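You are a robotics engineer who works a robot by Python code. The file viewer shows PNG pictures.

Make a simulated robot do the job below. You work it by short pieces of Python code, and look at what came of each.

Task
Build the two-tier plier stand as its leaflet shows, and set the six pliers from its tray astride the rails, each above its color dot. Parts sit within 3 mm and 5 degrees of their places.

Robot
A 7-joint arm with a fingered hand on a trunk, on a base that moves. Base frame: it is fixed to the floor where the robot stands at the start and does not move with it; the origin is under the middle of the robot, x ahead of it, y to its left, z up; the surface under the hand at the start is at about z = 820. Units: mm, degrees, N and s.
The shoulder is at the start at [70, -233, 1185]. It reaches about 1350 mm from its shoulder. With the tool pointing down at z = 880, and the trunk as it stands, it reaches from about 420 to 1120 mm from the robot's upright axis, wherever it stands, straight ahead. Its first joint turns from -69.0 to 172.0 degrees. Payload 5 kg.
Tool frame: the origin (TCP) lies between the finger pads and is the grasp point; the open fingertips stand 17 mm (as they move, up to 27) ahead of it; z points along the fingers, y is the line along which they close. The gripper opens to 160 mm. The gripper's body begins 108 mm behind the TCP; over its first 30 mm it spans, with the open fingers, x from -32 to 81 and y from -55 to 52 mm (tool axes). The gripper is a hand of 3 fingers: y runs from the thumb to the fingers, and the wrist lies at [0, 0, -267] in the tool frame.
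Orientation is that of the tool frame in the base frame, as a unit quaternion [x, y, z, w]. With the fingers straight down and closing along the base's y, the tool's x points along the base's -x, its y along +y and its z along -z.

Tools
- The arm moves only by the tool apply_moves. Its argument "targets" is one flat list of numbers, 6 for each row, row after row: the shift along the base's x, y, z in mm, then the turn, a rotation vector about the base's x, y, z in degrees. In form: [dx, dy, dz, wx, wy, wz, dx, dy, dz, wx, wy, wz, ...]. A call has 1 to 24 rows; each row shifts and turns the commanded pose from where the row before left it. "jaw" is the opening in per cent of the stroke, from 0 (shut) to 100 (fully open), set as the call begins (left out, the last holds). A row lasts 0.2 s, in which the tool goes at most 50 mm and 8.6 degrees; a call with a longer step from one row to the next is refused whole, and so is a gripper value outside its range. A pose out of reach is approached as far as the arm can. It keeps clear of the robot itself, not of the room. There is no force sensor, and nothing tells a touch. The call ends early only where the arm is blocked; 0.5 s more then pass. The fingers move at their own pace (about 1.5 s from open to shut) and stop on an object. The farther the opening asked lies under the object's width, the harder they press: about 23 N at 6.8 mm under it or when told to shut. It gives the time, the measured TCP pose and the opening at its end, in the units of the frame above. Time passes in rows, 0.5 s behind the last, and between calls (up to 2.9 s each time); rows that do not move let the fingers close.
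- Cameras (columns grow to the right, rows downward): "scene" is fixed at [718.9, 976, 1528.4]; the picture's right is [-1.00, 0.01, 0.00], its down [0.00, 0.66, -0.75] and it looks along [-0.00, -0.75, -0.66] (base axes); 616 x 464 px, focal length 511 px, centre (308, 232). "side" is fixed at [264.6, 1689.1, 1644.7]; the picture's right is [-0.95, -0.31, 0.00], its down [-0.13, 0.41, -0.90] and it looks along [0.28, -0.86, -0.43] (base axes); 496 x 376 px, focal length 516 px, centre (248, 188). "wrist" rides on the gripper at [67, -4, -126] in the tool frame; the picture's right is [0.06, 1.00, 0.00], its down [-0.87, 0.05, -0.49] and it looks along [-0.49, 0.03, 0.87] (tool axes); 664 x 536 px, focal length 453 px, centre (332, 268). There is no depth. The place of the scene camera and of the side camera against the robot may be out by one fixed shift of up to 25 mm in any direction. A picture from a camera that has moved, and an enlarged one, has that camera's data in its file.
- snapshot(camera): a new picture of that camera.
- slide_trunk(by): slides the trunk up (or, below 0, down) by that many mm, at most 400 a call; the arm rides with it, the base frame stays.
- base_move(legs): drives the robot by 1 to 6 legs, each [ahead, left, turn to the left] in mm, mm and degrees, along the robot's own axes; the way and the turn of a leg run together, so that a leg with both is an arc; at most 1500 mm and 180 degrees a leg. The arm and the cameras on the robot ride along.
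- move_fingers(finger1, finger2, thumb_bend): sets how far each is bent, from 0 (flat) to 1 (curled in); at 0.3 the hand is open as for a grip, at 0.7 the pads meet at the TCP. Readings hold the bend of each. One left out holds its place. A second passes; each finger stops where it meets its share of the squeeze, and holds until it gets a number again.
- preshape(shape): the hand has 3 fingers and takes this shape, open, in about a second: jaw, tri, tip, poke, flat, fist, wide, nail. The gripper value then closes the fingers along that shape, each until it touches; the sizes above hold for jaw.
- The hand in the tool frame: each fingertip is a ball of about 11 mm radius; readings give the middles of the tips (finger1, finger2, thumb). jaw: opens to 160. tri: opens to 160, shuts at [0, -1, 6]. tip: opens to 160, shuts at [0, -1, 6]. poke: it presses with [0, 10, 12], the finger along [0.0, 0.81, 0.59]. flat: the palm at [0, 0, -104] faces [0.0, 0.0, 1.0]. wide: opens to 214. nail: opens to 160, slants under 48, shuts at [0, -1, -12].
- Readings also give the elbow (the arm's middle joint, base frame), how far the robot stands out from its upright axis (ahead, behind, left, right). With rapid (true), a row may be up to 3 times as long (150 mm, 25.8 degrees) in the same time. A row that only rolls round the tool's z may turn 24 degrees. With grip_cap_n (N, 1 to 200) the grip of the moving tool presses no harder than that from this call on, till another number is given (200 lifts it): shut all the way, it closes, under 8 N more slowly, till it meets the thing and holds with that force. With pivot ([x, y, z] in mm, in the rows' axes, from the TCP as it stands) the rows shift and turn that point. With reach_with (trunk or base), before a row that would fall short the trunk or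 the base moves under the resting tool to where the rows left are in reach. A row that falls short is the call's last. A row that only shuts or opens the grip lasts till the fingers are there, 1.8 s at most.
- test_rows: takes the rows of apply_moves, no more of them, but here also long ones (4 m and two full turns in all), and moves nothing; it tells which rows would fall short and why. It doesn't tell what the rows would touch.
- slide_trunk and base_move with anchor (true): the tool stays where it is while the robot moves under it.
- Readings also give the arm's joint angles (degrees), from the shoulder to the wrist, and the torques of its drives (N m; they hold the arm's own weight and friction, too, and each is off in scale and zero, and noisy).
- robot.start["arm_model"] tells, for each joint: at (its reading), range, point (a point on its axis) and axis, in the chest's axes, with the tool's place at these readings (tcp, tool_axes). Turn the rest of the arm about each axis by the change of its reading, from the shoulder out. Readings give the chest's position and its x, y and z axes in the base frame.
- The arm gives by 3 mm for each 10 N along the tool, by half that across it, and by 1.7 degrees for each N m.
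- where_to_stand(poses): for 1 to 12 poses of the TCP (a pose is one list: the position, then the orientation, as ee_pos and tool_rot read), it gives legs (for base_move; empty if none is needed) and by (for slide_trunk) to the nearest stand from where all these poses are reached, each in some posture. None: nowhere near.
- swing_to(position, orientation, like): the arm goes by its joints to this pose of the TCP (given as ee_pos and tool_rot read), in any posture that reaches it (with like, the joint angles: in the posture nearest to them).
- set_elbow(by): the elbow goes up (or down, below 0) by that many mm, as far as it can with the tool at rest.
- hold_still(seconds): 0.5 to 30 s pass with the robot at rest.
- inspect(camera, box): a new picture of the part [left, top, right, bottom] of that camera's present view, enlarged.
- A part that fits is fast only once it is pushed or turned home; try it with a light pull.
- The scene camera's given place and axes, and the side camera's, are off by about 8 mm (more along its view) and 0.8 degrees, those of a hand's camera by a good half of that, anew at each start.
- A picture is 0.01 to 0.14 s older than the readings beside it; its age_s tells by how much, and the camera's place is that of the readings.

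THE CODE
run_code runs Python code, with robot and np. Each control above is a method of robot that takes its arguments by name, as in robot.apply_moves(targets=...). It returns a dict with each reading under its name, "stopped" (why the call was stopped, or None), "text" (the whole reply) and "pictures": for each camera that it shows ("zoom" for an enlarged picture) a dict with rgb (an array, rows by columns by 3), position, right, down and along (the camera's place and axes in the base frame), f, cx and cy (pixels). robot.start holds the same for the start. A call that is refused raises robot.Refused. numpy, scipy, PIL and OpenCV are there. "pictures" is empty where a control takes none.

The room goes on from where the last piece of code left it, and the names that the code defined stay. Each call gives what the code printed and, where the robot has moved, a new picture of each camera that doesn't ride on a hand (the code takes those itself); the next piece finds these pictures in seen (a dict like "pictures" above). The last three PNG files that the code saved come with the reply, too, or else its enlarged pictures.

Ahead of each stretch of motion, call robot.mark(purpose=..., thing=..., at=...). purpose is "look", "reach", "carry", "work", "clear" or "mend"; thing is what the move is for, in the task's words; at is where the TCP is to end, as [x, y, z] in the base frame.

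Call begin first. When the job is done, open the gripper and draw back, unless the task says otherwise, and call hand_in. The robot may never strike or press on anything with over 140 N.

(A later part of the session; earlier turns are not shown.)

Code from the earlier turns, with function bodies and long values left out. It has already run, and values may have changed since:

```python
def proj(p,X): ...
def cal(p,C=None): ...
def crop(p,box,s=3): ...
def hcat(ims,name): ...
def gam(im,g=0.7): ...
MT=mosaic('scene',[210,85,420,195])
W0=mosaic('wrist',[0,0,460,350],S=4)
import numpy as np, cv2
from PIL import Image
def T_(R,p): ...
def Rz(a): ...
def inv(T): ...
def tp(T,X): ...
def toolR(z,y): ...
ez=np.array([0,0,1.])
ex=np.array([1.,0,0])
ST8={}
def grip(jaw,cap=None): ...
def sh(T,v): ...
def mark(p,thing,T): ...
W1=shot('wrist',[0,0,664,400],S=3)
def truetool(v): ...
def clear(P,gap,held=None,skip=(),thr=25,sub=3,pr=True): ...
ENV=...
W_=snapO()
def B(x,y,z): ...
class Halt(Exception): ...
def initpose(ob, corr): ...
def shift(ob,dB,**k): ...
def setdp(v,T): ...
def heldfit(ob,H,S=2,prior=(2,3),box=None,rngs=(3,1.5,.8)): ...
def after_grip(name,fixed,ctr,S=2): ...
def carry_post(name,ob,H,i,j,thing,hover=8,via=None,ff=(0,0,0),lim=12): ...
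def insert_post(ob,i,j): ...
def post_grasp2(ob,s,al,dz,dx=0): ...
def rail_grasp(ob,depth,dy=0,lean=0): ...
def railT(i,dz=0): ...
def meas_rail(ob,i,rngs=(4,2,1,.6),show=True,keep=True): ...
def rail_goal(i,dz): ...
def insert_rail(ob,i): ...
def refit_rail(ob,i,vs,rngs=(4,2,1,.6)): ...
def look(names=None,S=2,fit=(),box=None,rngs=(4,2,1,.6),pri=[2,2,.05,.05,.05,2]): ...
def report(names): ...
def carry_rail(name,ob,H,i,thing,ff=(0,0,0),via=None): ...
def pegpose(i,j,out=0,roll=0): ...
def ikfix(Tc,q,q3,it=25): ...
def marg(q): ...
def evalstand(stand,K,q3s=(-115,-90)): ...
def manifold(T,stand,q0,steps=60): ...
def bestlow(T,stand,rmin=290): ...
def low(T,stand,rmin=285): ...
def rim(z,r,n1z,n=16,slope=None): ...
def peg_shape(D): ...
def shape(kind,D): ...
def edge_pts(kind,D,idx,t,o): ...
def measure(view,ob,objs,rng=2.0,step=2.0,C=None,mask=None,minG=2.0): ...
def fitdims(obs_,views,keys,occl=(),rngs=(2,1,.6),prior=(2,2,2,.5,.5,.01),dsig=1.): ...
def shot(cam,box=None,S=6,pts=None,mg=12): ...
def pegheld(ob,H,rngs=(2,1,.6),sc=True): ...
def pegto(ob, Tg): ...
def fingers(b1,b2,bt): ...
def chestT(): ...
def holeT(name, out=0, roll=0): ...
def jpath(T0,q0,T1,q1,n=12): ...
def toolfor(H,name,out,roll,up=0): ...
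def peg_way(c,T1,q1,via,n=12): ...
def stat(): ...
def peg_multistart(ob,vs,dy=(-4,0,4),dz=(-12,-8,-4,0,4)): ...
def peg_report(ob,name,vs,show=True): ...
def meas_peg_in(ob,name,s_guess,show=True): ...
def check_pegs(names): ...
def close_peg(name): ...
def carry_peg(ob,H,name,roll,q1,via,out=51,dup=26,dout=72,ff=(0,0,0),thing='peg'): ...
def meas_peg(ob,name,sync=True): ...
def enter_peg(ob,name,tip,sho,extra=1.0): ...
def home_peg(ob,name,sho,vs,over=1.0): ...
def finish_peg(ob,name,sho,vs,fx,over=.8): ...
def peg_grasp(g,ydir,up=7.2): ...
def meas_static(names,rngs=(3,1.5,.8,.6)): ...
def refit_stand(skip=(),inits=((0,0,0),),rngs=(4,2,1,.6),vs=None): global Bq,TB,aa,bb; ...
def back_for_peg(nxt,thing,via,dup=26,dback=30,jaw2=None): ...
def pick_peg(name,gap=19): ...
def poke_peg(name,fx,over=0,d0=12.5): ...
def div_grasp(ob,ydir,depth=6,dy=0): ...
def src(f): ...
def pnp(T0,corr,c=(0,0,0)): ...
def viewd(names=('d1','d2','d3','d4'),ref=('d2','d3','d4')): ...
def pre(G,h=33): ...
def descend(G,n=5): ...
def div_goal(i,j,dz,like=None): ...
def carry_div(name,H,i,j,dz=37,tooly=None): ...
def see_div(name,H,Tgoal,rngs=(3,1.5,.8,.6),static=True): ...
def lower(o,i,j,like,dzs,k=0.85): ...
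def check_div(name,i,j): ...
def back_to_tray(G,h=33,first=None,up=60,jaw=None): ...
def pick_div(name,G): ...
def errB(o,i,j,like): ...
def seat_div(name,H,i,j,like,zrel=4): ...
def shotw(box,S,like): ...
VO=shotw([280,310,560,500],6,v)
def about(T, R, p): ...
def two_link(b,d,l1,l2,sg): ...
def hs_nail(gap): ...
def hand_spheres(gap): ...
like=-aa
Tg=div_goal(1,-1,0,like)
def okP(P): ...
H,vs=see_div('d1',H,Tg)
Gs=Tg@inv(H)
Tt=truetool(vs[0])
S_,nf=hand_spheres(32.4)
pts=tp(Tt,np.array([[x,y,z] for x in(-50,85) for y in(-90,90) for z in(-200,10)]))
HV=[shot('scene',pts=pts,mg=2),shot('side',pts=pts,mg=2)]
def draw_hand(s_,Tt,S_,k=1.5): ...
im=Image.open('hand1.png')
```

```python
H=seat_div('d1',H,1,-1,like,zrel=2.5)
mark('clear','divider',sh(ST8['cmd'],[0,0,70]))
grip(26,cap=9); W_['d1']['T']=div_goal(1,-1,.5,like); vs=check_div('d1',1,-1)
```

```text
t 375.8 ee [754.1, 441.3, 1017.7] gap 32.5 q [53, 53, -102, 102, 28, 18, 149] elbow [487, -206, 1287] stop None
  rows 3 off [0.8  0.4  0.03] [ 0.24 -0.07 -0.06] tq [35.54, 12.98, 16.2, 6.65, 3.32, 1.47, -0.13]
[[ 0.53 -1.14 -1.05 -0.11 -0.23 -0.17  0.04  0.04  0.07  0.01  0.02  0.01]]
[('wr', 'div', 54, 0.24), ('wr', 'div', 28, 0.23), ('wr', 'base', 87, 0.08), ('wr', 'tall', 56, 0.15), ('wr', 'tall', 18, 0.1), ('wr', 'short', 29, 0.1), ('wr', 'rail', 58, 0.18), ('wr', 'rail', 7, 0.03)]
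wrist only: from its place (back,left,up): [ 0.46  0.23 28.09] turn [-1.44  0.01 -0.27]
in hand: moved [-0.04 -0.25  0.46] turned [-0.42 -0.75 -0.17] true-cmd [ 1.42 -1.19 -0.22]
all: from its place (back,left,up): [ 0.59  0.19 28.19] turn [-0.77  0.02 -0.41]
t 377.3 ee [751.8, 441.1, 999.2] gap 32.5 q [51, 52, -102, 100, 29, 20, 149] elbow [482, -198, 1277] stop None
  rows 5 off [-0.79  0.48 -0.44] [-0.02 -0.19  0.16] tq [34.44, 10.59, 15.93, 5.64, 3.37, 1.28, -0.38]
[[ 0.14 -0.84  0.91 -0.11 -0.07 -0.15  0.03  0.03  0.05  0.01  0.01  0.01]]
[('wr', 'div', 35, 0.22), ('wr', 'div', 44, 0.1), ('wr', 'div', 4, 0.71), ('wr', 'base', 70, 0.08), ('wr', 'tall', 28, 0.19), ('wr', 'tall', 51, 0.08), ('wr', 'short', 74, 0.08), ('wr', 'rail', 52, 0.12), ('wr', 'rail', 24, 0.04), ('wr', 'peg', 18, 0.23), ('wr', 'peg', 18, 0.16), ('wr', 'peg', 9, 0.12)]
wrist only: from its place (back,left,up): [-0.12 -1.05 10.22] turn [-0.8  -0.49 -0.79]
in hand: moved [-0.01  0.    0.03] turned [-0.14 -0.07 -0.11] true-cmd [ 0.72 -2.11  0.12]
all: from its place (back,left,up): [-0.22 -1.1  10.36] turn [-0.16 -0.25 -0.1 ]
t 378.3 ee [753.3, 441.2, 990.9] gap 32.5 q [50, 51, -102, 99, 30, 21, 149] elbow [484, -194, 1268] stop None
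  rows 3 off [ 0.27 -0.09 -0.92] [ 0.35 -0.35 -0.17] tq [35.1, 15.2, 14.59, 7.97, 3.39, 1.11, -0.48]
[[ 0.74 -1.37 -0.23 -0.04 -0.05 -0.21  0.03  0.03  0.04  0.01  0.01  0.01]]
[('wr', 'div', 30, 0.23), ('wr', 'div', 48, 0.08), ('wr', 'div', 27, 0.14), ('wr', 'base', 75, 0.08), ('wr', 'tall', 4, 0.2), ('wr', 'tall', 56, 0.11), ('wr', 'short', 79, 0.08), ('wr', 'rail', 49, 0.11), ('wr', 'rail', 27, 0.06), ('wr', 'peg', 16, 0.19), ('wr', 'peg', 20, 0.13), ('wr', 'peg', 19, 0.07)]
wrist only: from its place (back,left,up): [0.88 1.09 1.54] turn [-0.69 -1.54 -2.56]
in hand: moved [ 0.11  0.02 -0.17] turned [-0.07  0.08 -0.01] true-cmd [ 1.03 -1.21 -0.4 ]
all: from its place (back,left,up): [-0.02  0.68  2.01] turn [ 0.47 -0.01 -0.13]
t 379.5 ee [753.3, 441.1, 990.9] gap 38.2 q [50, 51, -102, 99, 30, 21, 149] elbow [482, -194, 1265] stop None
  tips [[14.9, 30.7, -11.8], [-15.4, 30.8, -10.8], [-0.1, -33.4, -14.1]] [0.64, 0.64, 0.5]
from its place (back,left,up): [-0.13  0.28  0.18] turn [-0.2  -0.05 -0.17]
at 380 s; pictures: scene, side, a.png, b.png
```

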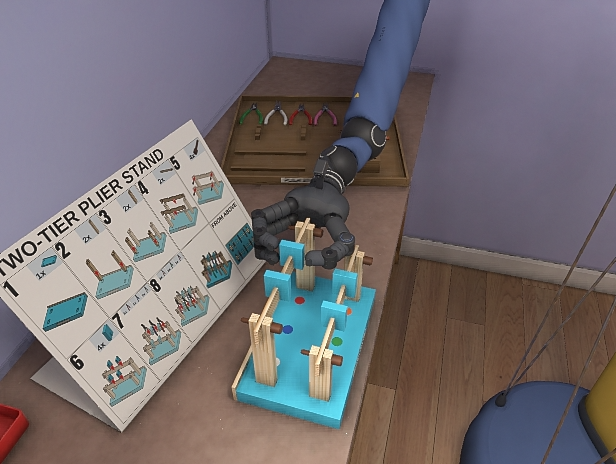

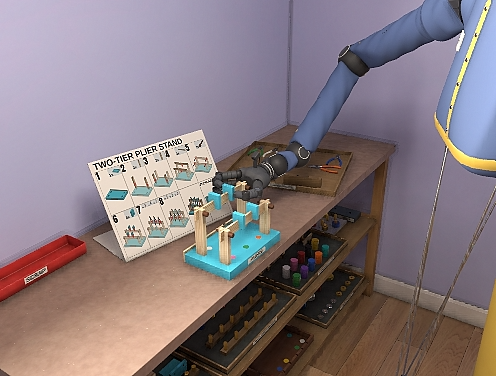

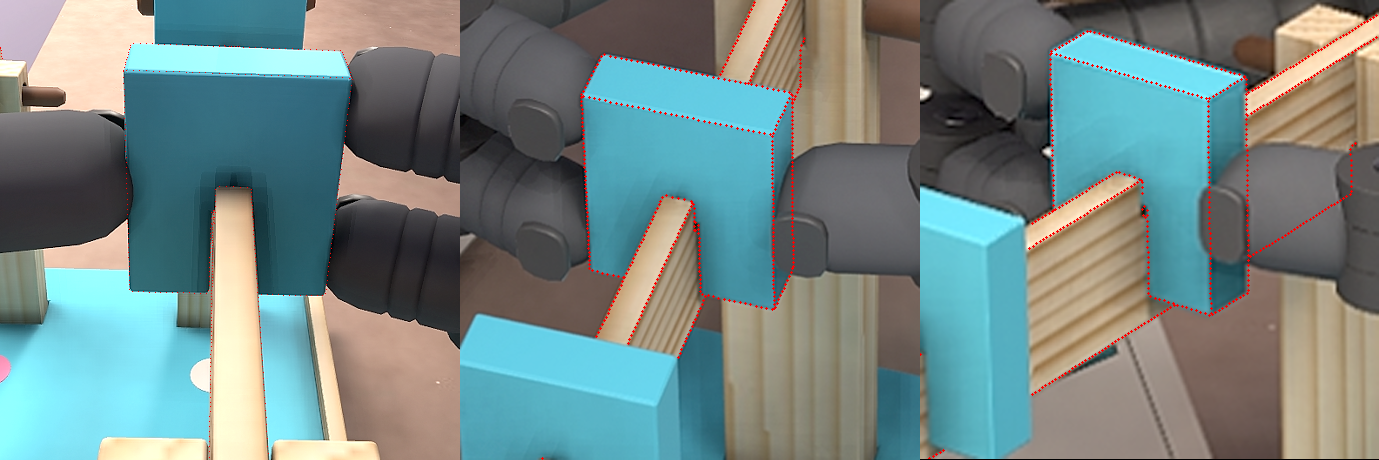

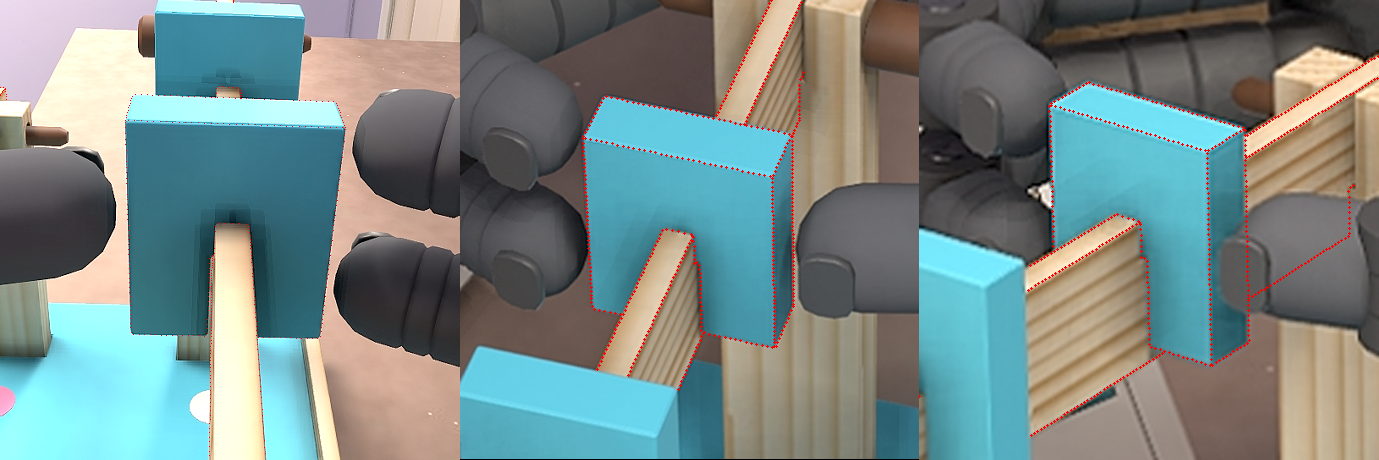

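```python
W_['d1']['T']=div_goal(1,-1,0,like); NV=vs
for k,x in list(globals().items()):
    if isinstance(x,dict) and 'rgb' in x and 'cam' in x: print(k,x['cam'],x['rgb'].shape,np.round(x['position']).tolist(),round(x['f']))
Tl=ENV['leaflet']['T']
def leaf(v,u0,u1,w0,w1,k=6):
    U,Wv=np.meshgrid(np.arange(u0,u1,1/k),np.arange(w1,w0,-1/k)); X=tp(Tl,np.stack([U,Wv,0*U],-1).reshape(-1,3)); q=proj(cal(v),X).reshape(*U.shape,2).astype(np.float32)
    return cv2.remap(v['rgb'],q[...,0]-.5,q[...,1]-.5,cv2.INTER_CUBIC)
LV=shot('scene',pts=tp(Tl,np.array([[0,0,0],[421,0,0],[0,302,0],[421,302,0]])),mg=2); print(Tl.round(2))
Image.fromarray(leaf(LV,0,421,0,140,k=3.6)[:,::-1]).save('a.png')
```

```text
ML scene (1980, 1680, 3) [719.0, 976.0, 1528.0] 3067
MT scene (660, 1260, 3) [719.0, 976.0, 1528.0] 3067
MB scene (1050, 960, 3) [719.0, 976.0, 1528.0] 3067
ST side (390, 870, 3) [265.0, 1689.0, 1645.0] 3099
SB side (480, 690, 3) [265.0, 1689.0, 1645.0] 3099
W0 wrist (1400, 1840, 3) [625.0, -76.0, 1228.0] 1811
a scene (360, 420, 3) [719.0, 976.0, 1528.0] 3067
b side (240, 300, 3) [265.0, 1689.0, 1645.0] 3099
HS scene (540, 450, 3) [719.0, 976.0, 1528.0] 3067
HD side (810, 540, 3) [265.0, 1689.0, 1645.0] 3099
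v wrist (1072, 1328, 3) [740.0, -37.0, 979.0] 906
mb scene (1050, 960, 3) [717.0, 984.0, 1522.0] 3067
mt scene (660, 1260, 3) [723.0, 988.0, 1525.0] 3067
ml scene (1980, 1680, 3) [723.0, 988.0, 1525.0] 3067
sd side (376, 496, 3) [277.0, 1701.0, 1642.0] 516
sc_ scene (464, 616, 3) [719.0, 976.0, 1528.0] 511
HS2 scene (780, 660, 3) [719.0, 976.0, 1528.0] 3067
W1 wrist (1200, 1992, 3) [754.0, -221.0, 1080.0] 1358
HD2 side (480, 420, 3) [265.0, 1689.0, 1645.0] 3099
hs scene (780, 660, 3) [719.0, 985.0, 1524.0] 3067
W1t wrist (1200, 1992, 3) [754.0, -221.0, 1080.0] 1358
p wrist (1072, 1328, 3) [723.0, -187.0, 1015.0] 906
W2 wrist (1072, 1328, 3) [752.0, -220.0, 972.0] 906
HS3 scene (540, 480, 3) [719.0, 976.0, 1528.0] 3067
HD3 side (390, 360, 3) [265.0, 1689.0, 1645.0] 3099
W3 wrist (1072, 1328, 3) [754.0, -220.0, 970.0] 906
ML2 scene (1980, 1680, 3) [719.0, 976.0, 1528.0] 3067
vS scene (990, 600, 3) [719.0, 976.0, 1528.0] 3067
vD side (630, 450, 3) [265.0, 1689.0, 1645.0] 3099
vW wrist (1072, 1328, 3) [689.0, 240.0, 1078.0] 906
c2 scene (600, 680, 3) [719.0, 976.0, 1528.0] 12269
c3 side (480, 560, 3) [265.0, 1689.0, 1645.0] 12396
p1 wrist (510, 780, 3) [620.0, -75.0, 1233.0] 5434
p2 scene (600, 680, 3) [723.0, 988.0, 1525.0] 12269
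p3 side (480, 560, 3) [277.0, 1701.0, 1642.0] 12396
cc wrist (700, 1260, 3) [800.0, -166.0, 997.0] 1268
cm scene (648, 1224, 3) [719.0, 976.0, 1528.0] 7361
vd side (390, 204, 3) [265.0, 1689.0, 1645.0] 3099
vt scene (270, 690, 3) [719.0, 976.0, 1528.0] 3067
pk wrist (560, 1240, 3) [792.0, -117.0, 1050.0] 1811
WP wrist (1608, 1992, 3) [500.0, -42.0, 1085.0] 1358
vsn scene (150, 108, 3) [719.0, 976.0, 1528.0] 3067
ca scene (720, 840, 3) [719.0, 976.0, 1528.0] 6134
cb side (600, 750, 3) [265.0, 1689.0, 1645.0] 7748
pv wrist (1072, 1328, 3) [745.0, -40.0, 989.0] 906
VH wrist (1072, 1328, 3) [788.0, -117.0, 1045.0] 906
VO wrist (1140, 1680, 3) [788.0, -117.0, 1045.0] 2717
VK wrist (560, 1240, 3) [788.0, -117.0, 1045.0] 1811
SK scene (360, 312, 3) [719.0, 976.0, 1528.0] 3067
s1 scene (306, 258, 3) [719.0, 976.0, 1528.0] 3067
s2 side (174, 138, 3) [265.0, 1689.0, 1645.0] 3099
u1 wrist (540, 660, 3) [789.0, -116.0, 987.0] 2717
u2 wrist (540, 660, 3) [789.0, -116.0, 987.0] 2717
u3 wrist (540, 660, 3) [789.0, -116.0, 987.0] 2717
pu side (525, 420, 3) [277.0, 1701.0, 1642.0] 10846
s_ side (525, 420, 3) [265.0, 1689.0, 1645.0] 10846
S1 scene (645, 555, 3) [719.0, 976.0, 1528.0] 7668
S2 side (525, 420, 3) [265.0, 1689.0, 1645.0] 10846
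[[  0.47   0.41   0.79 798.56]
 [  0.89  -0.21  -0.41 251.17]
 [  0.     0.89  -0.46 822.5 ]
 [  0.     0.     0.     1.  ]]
at 380 s; pictures: a.png
```

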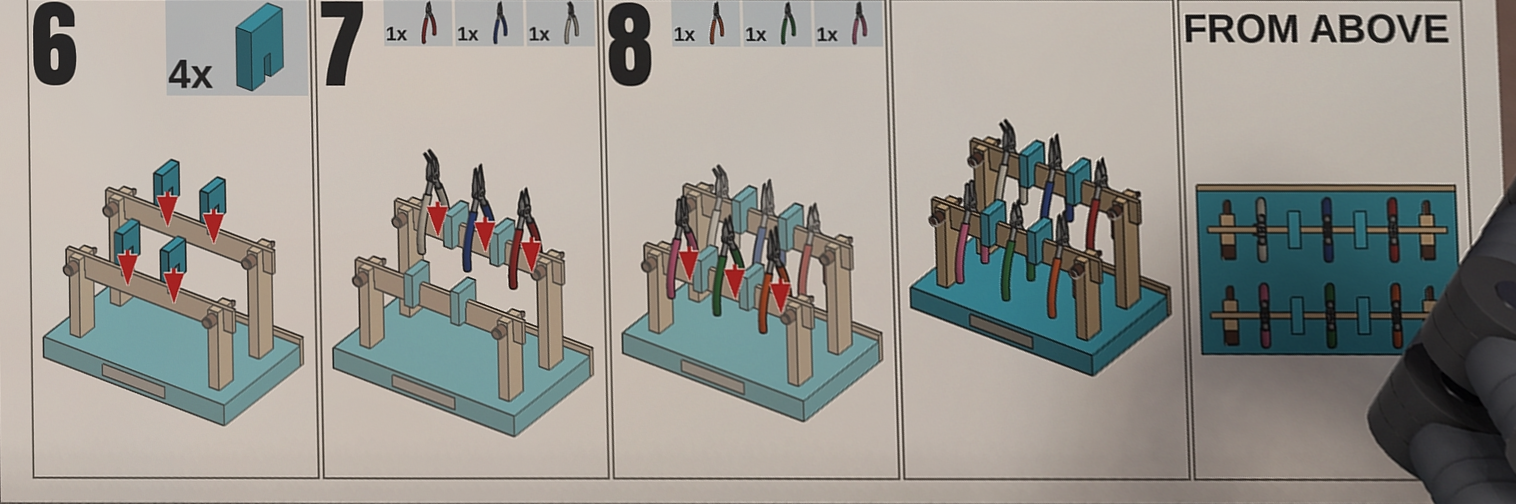

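```python
def small(im,name,w=1600,g=.75):
    im=gam(im,g); s=min(1,w/im.shape[1],1300/im.shape[0]); Image.fromarray(cv2.resize(im,None,fx=s,fy=s,interpolation=cv2.INTER_AREA)).save(name); return s
print(small(W0['rgb'],'a.png'),small(W1['rgb'],'b.png'))
TS=shot('scene',pts=[[500,-400,826],[930,-400,826],[500,-150,826],[930,-150,826]],mg=2)
Image.fromarray(cv2.resize(leaf(LV,85,165,20,150,k=9)[:,::-1],None,fx=1,fy=1)).save('c.png')
```

```text
0.8695652173913043 0.8032128514056225
at 380 s; pictures: a.png, b.png, c.png
```

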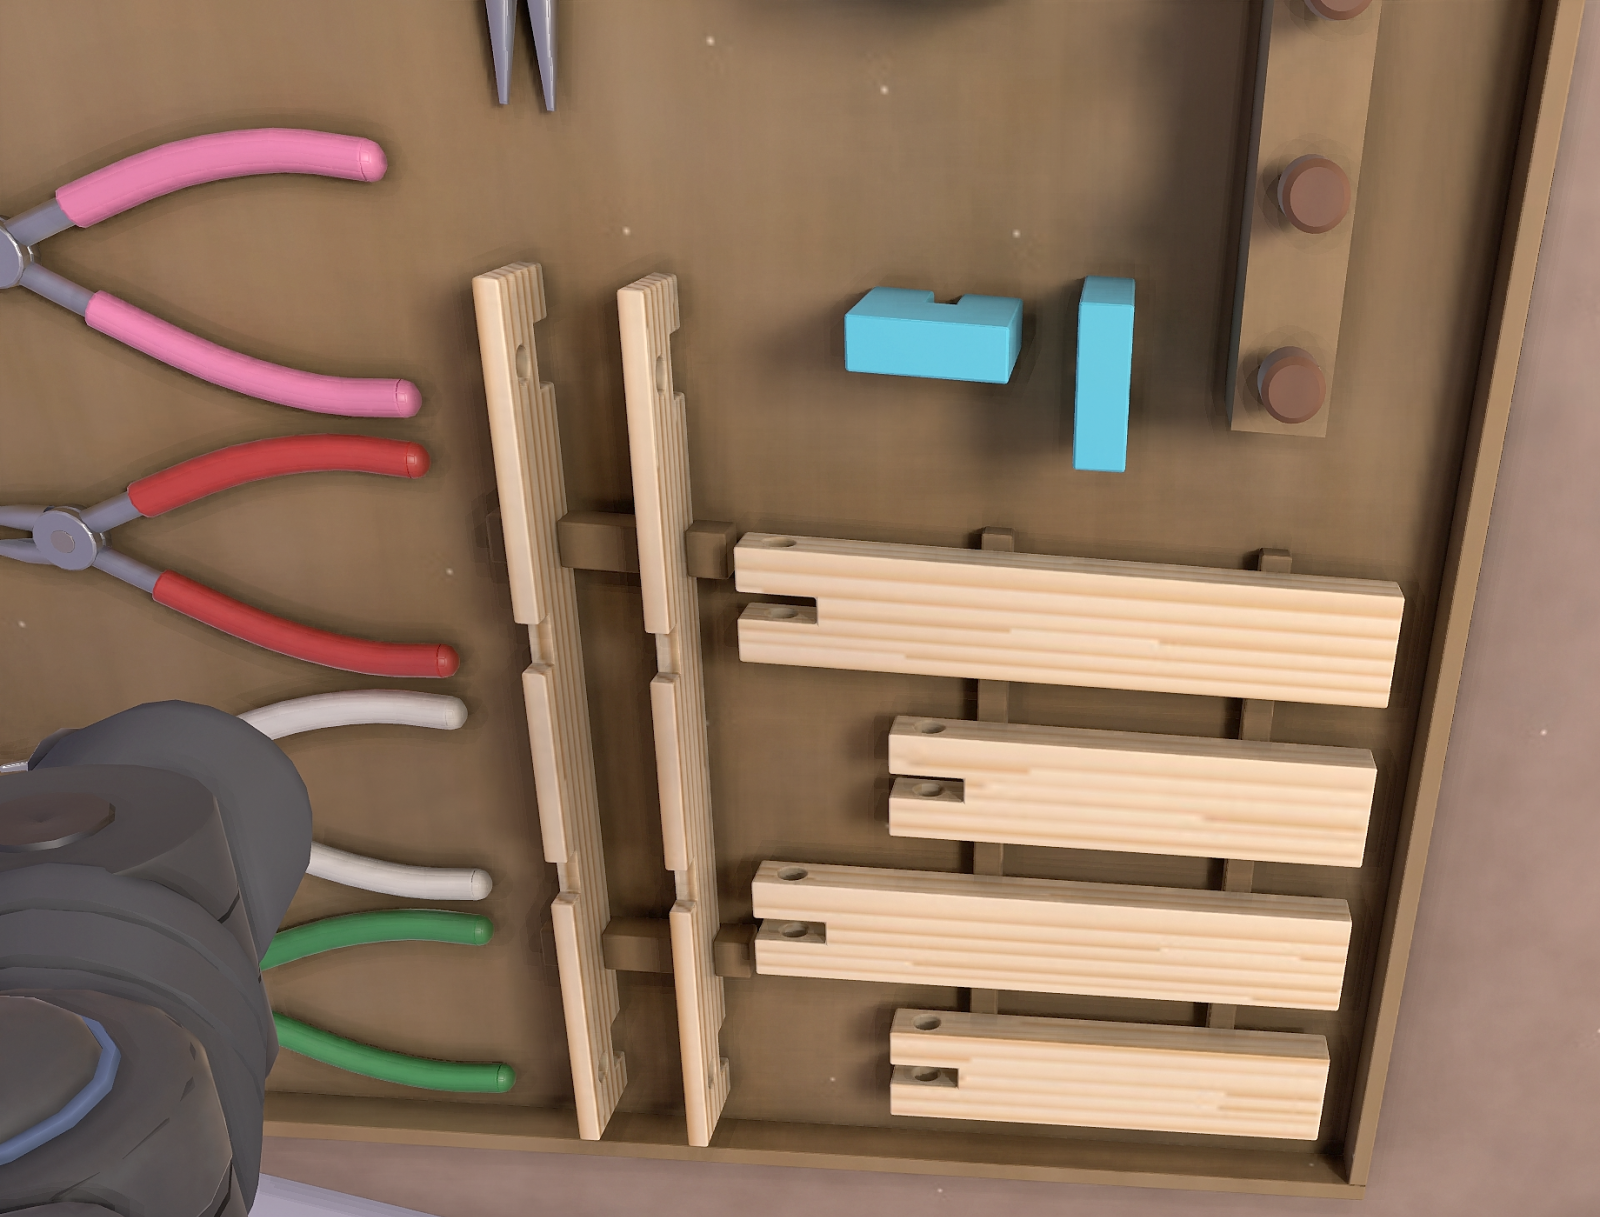

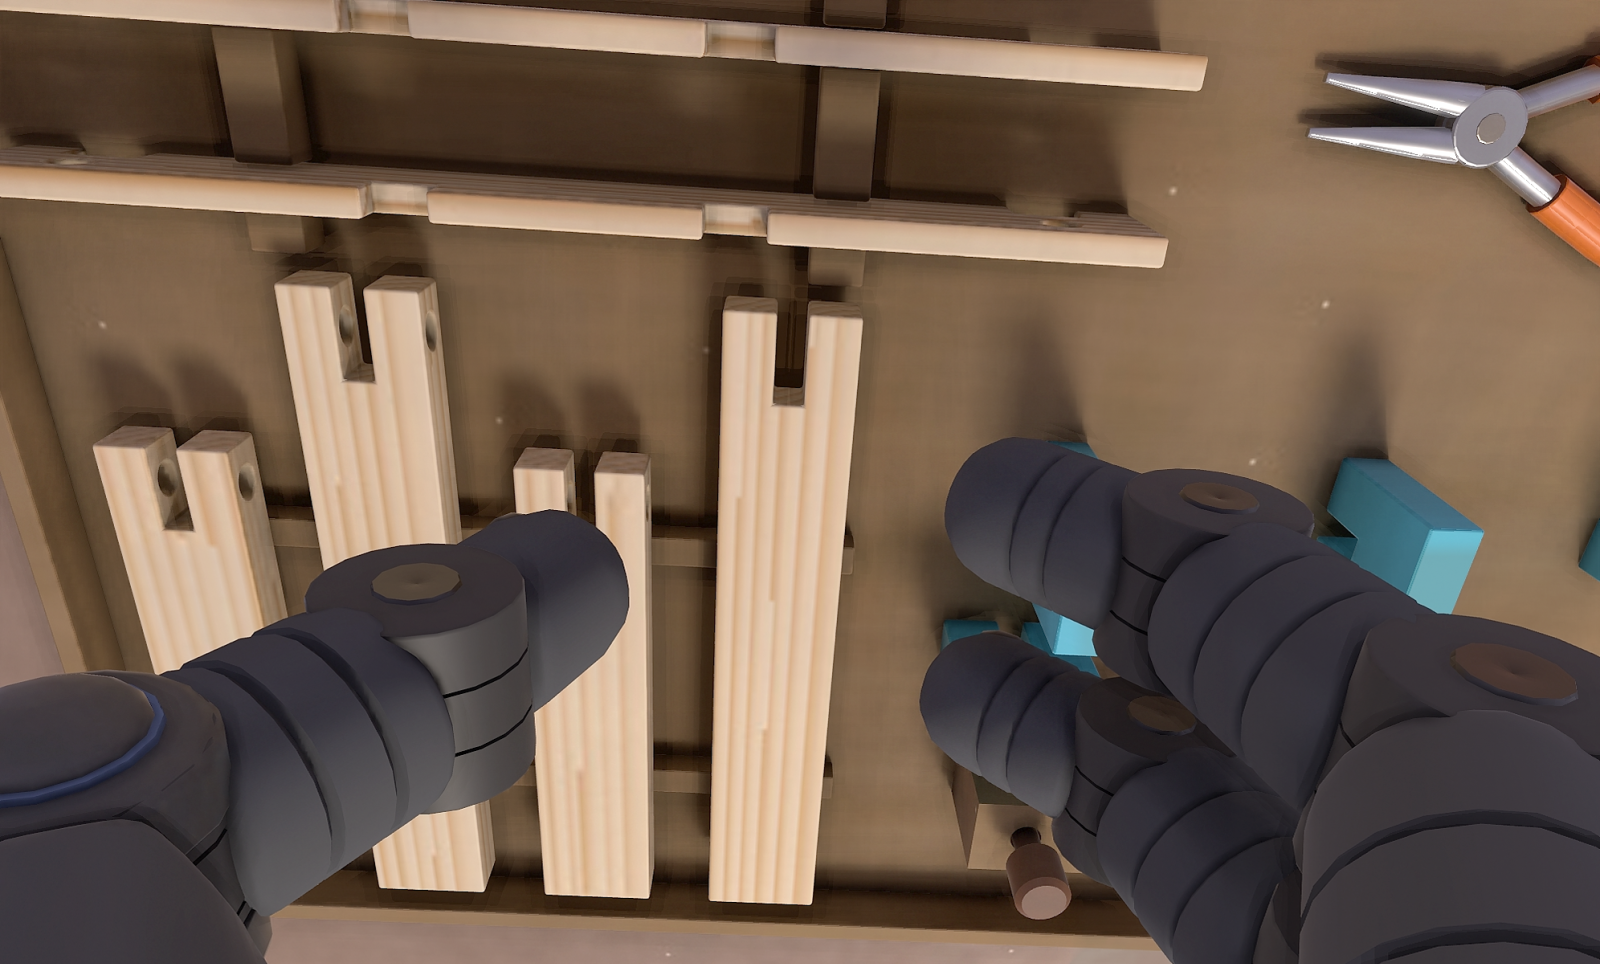

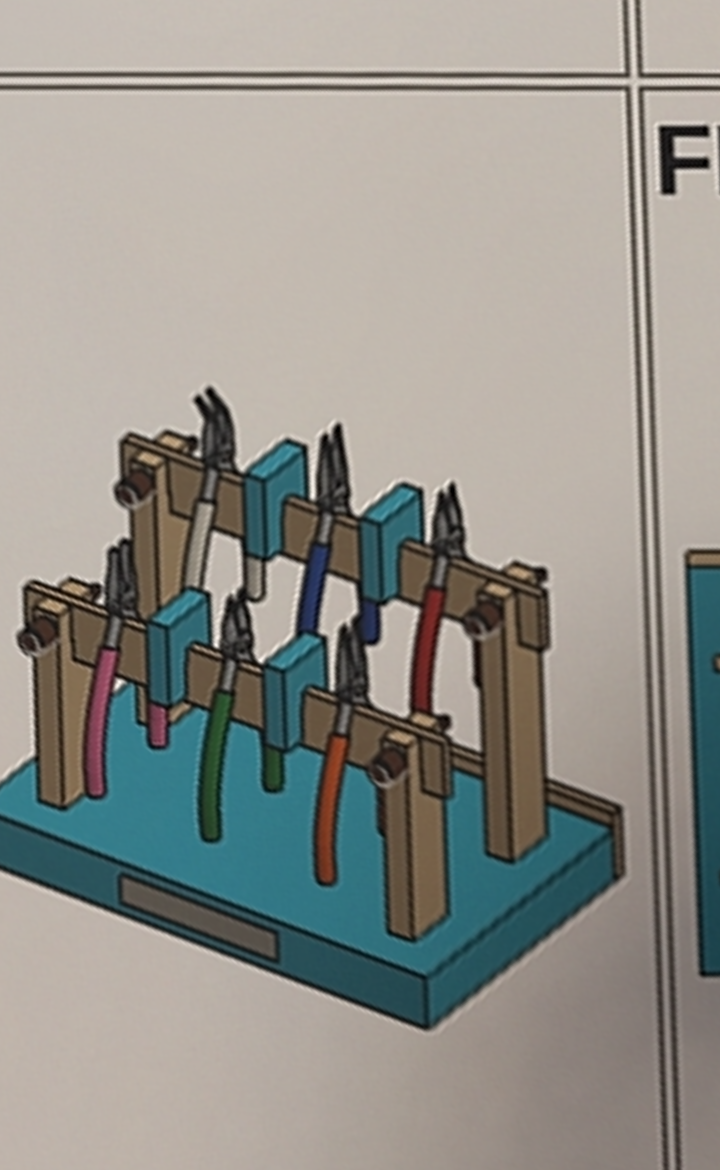

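```python
def ortho(v,x0,x1,y0,y1,z,k=8,grid=10,T=None,g=.7):
    # picture right = +x, picture up = +y (of frame T)
    X,Y=np.meshgrid(np.arange(x0,x1,1/k)+.5/k,np.arange(y1,y0,-1/k)-.5/k); Pw=np.stack([X,Y,0*X+z],-1).reshape(-1,3)
    if T is not None: Pw=tp(T,Pw)
    q=proj(cal(v),Pw).reshape(*X.shape,2).astype(np.float32)
    im=gam(cv2.remap(v['rgb'],q[...,0]-.5,q[...,1]-.5,cv2.INTER_CUBIC),g).copy()
    if grid:
        for x in np.arange(np.ceil(x0/grid)*grid,x1,grid):
            for y in np.arange(np.ceil(y0/grid)*grid,y1,grid): cv2.drawMarker(im,(int((x-x0)*k),int((y1-y)*k)),(0,255,255),cv2.MARKER_CROSS,5,1)
            if x%(2*grid)==0: cv2.putText(im,'%d'%x,(int((x-x0)*k)-12,12),0,.45,(255,255,0),1)
        for y in np.arange(np.ceil(y0/grid)*grid,y1,grid):
            if y%(2*grid)==0: cv2.putText(im,'%d'%y,(0,int((y1-y)*k)+4),0,.45,(255,255,0),1)
    return im
Image.fromarray(ortho(VO,505,665,-245,-145,831.3,k=10)).save('a.png')
Image.fromarray(ortho(MT,500,930,-410,-230,831.3,k=3.7)).save('b.png')
Image.fromarray(ortho(W0,640,930,-380,-230,831.3,k=5.4)).save('c.png')
```

```text
at 380 s; pictures: a.png, b.png, c.png
```

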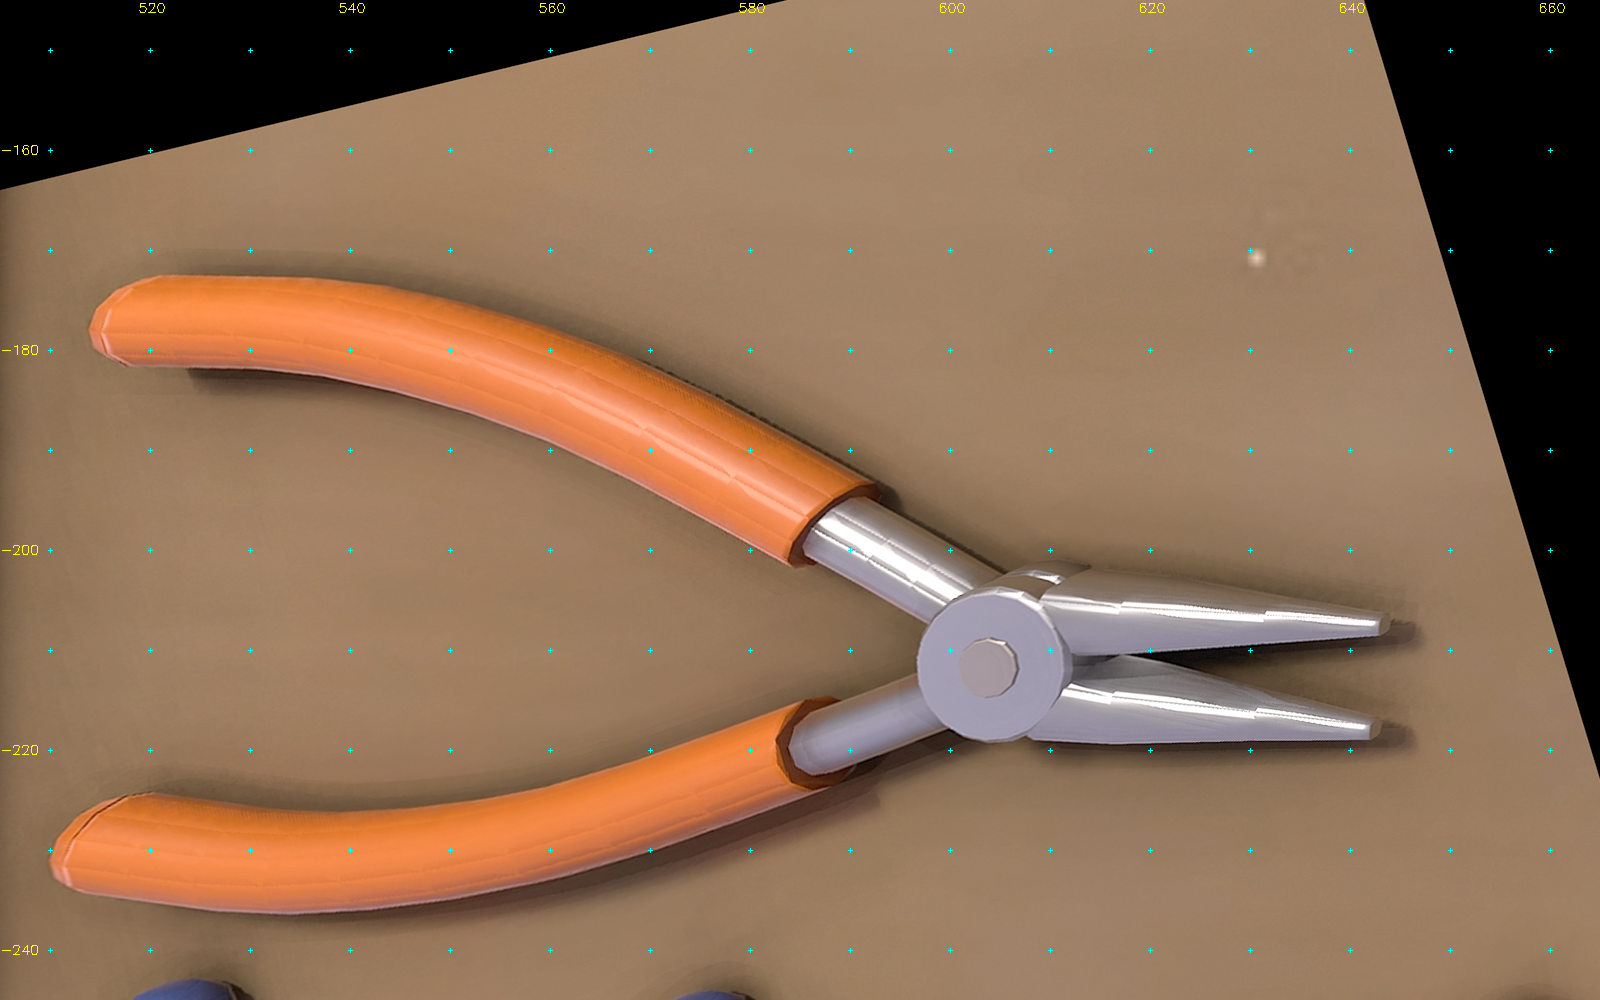

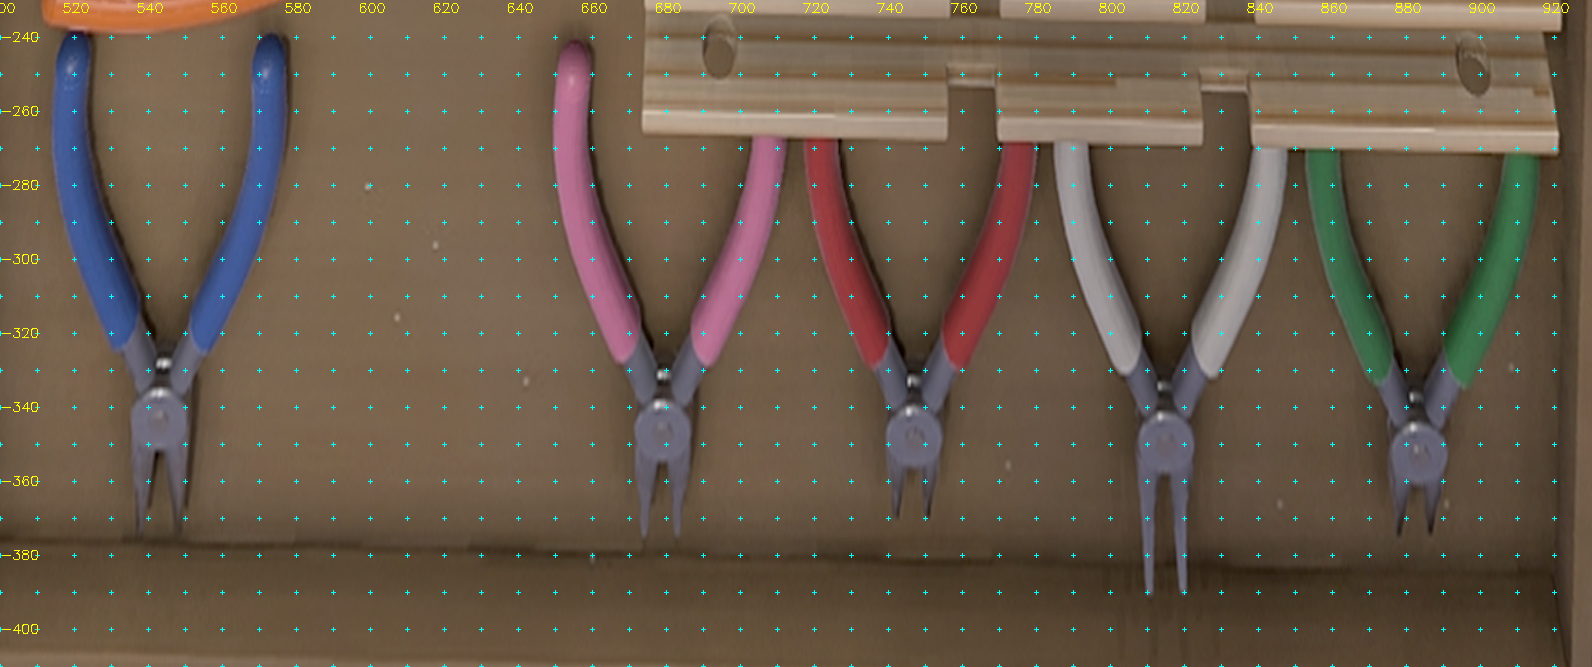

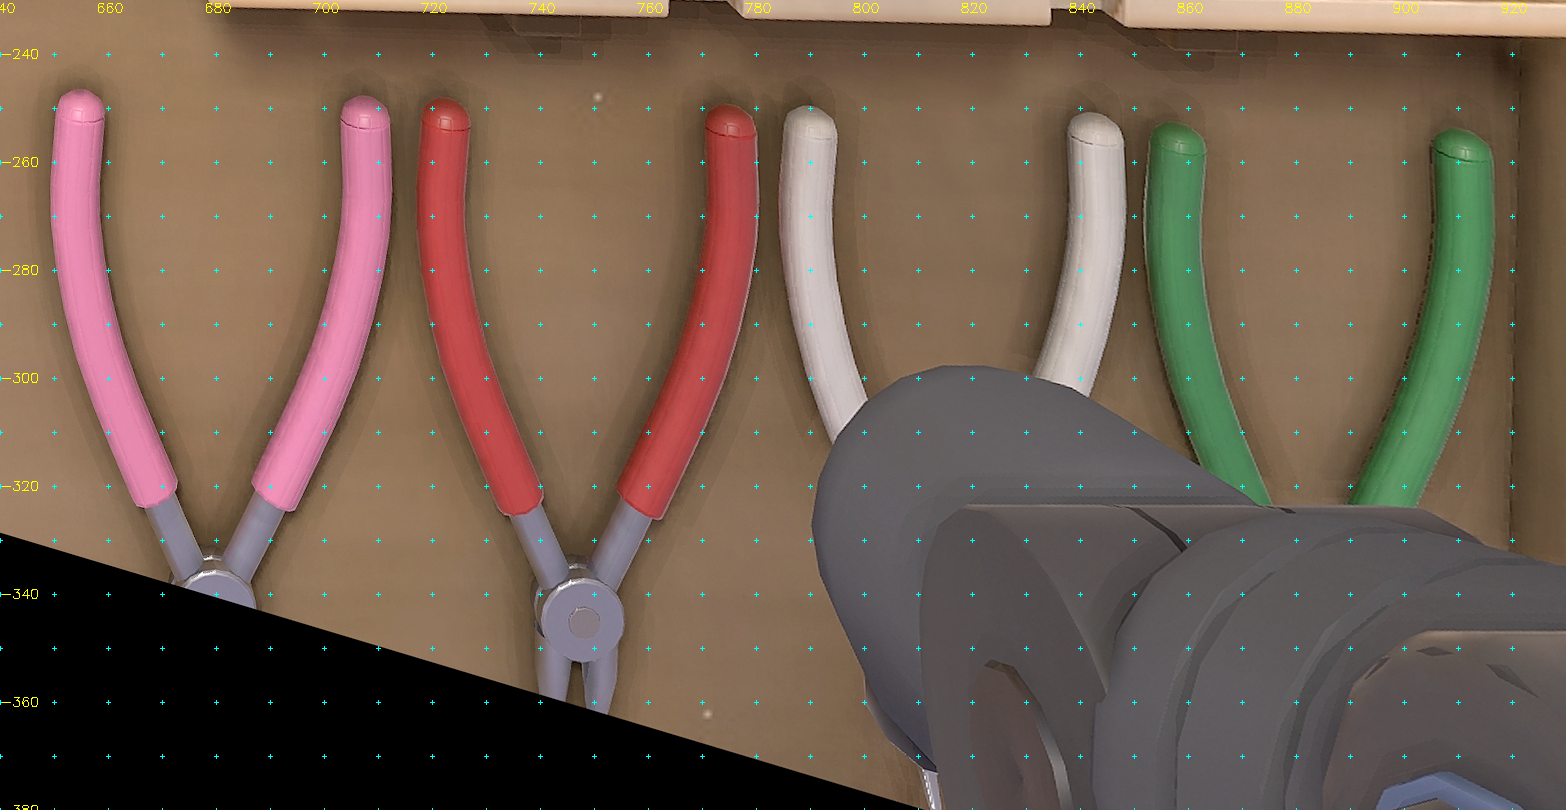

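```python
# plier frame: x toward the head, y across, z the face normal; origin at the pivot
Tor=T_(Rz(-1.3),[607.3,-209.8,831.2])
Image.fromarray(ortho(VO,-105,45,-36,36,0,k=10,T=Tor)).save('a.png')
Tbl=T_(Rz(-91.3),[543,-338,831.2])
Image.fromarray(ortho(VO,-105,45,-36,36,0,k=10,T=Tbl)).save('b.png')
Tc=chestT(); print(Tc.round(2))
for nm,p,yaw in [('green',(885,-348,827),0),('green2',(884,-415,845),25),('green3',(884,-415,845),-25),('white',(815,-415,845),0),('blue',(543,-340,827),0),('blue2',(543,-405,845),0),('bl',B(42,66,157),-17),('fr',B(-42,-66,119),-17),('bl+',B(42,66,270),-17)]:
    G=T_(Rz(yaw)@toolR(-ez,-ex),p); out=[]
    for q3 in(-60,-90,-120):
        q,ok,ps=ikfix(inv(Tc)@G,[80,70,q3,80,-60,0,0],q3); out.append((bool(ok),q.round().astype(int).tolist()))
    print(nm,out)
```

```text
[[   0.98   -0.17    0.     24.4 ]
 [   0.17    0.98   -0.    376.4 ]
 [  -0.      0.      1.   1515.1 ]
 [   0.      0.      0.      1.  ]]
green [(True, [55, 53, -60, 29, -72, -10, -111]), (True, [64, 55, -90, 35, -65, 9, -98]), (True, [74, 55, -120, 42, -52, 23, -83])]
green2 [(False, [61, 49, -60, 11, -73, -10, -150]), (False, [65, 49, -90, 15, -68, 14, -137]), (True, [71, 52, -120, 26, -55, 32, -117])]
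green3 [(False, [65, 44, -60, -4, -70, -11, -110]), (False, [65, 44, -90, 2, -70, 16, -93]), (True, [71, 52, -120, 26, -55, 32, -67])]
white [(True, [49, 63, -60, 40, -72, -6, -108]), (True, [62, 65, -90, 45, -63, 9, -98]), (True, [76, 64, -120, 49, -52, 21, -86])]
blue [(True, [14, 91, -60, 94, -44, -3, -77]), (True, [45, 90, -90, 94, -45, -3, -77]), (True, [75, 91, -120, 94, -45, -3, -78])]
blue2 [(True, [13, 92, -60, 89, -43, 3, -81]), (True, [45, 92, -90, 89, -45, 2, -83]), (True, [77, 92, -120, 88, -47, 2, -84])]
bl [(True, [61, 14, -60, 82, -108, -31, 3]), (True, [78, 19, -90, 87, -86, -11, 5]), (True, [97, 14, -120, 91, -62, 6, 14])]
fr [(True, [51, 25, -60, 106, -111, -30, 14]), (True, [72, 30, -90, 109, -86, -17, 15]), (True, [94, 25, -120, 111, -62, -7, 20])]
bl+ [(True, [69, 14, -60, 87, -113, -22, 9]), (True, [87, 19, -90, 91, -89, -3, 9]), (True, [107, 15, -120, 95, -63, 14, 17])]
at 380 s; pictures: a.png, b.png
```

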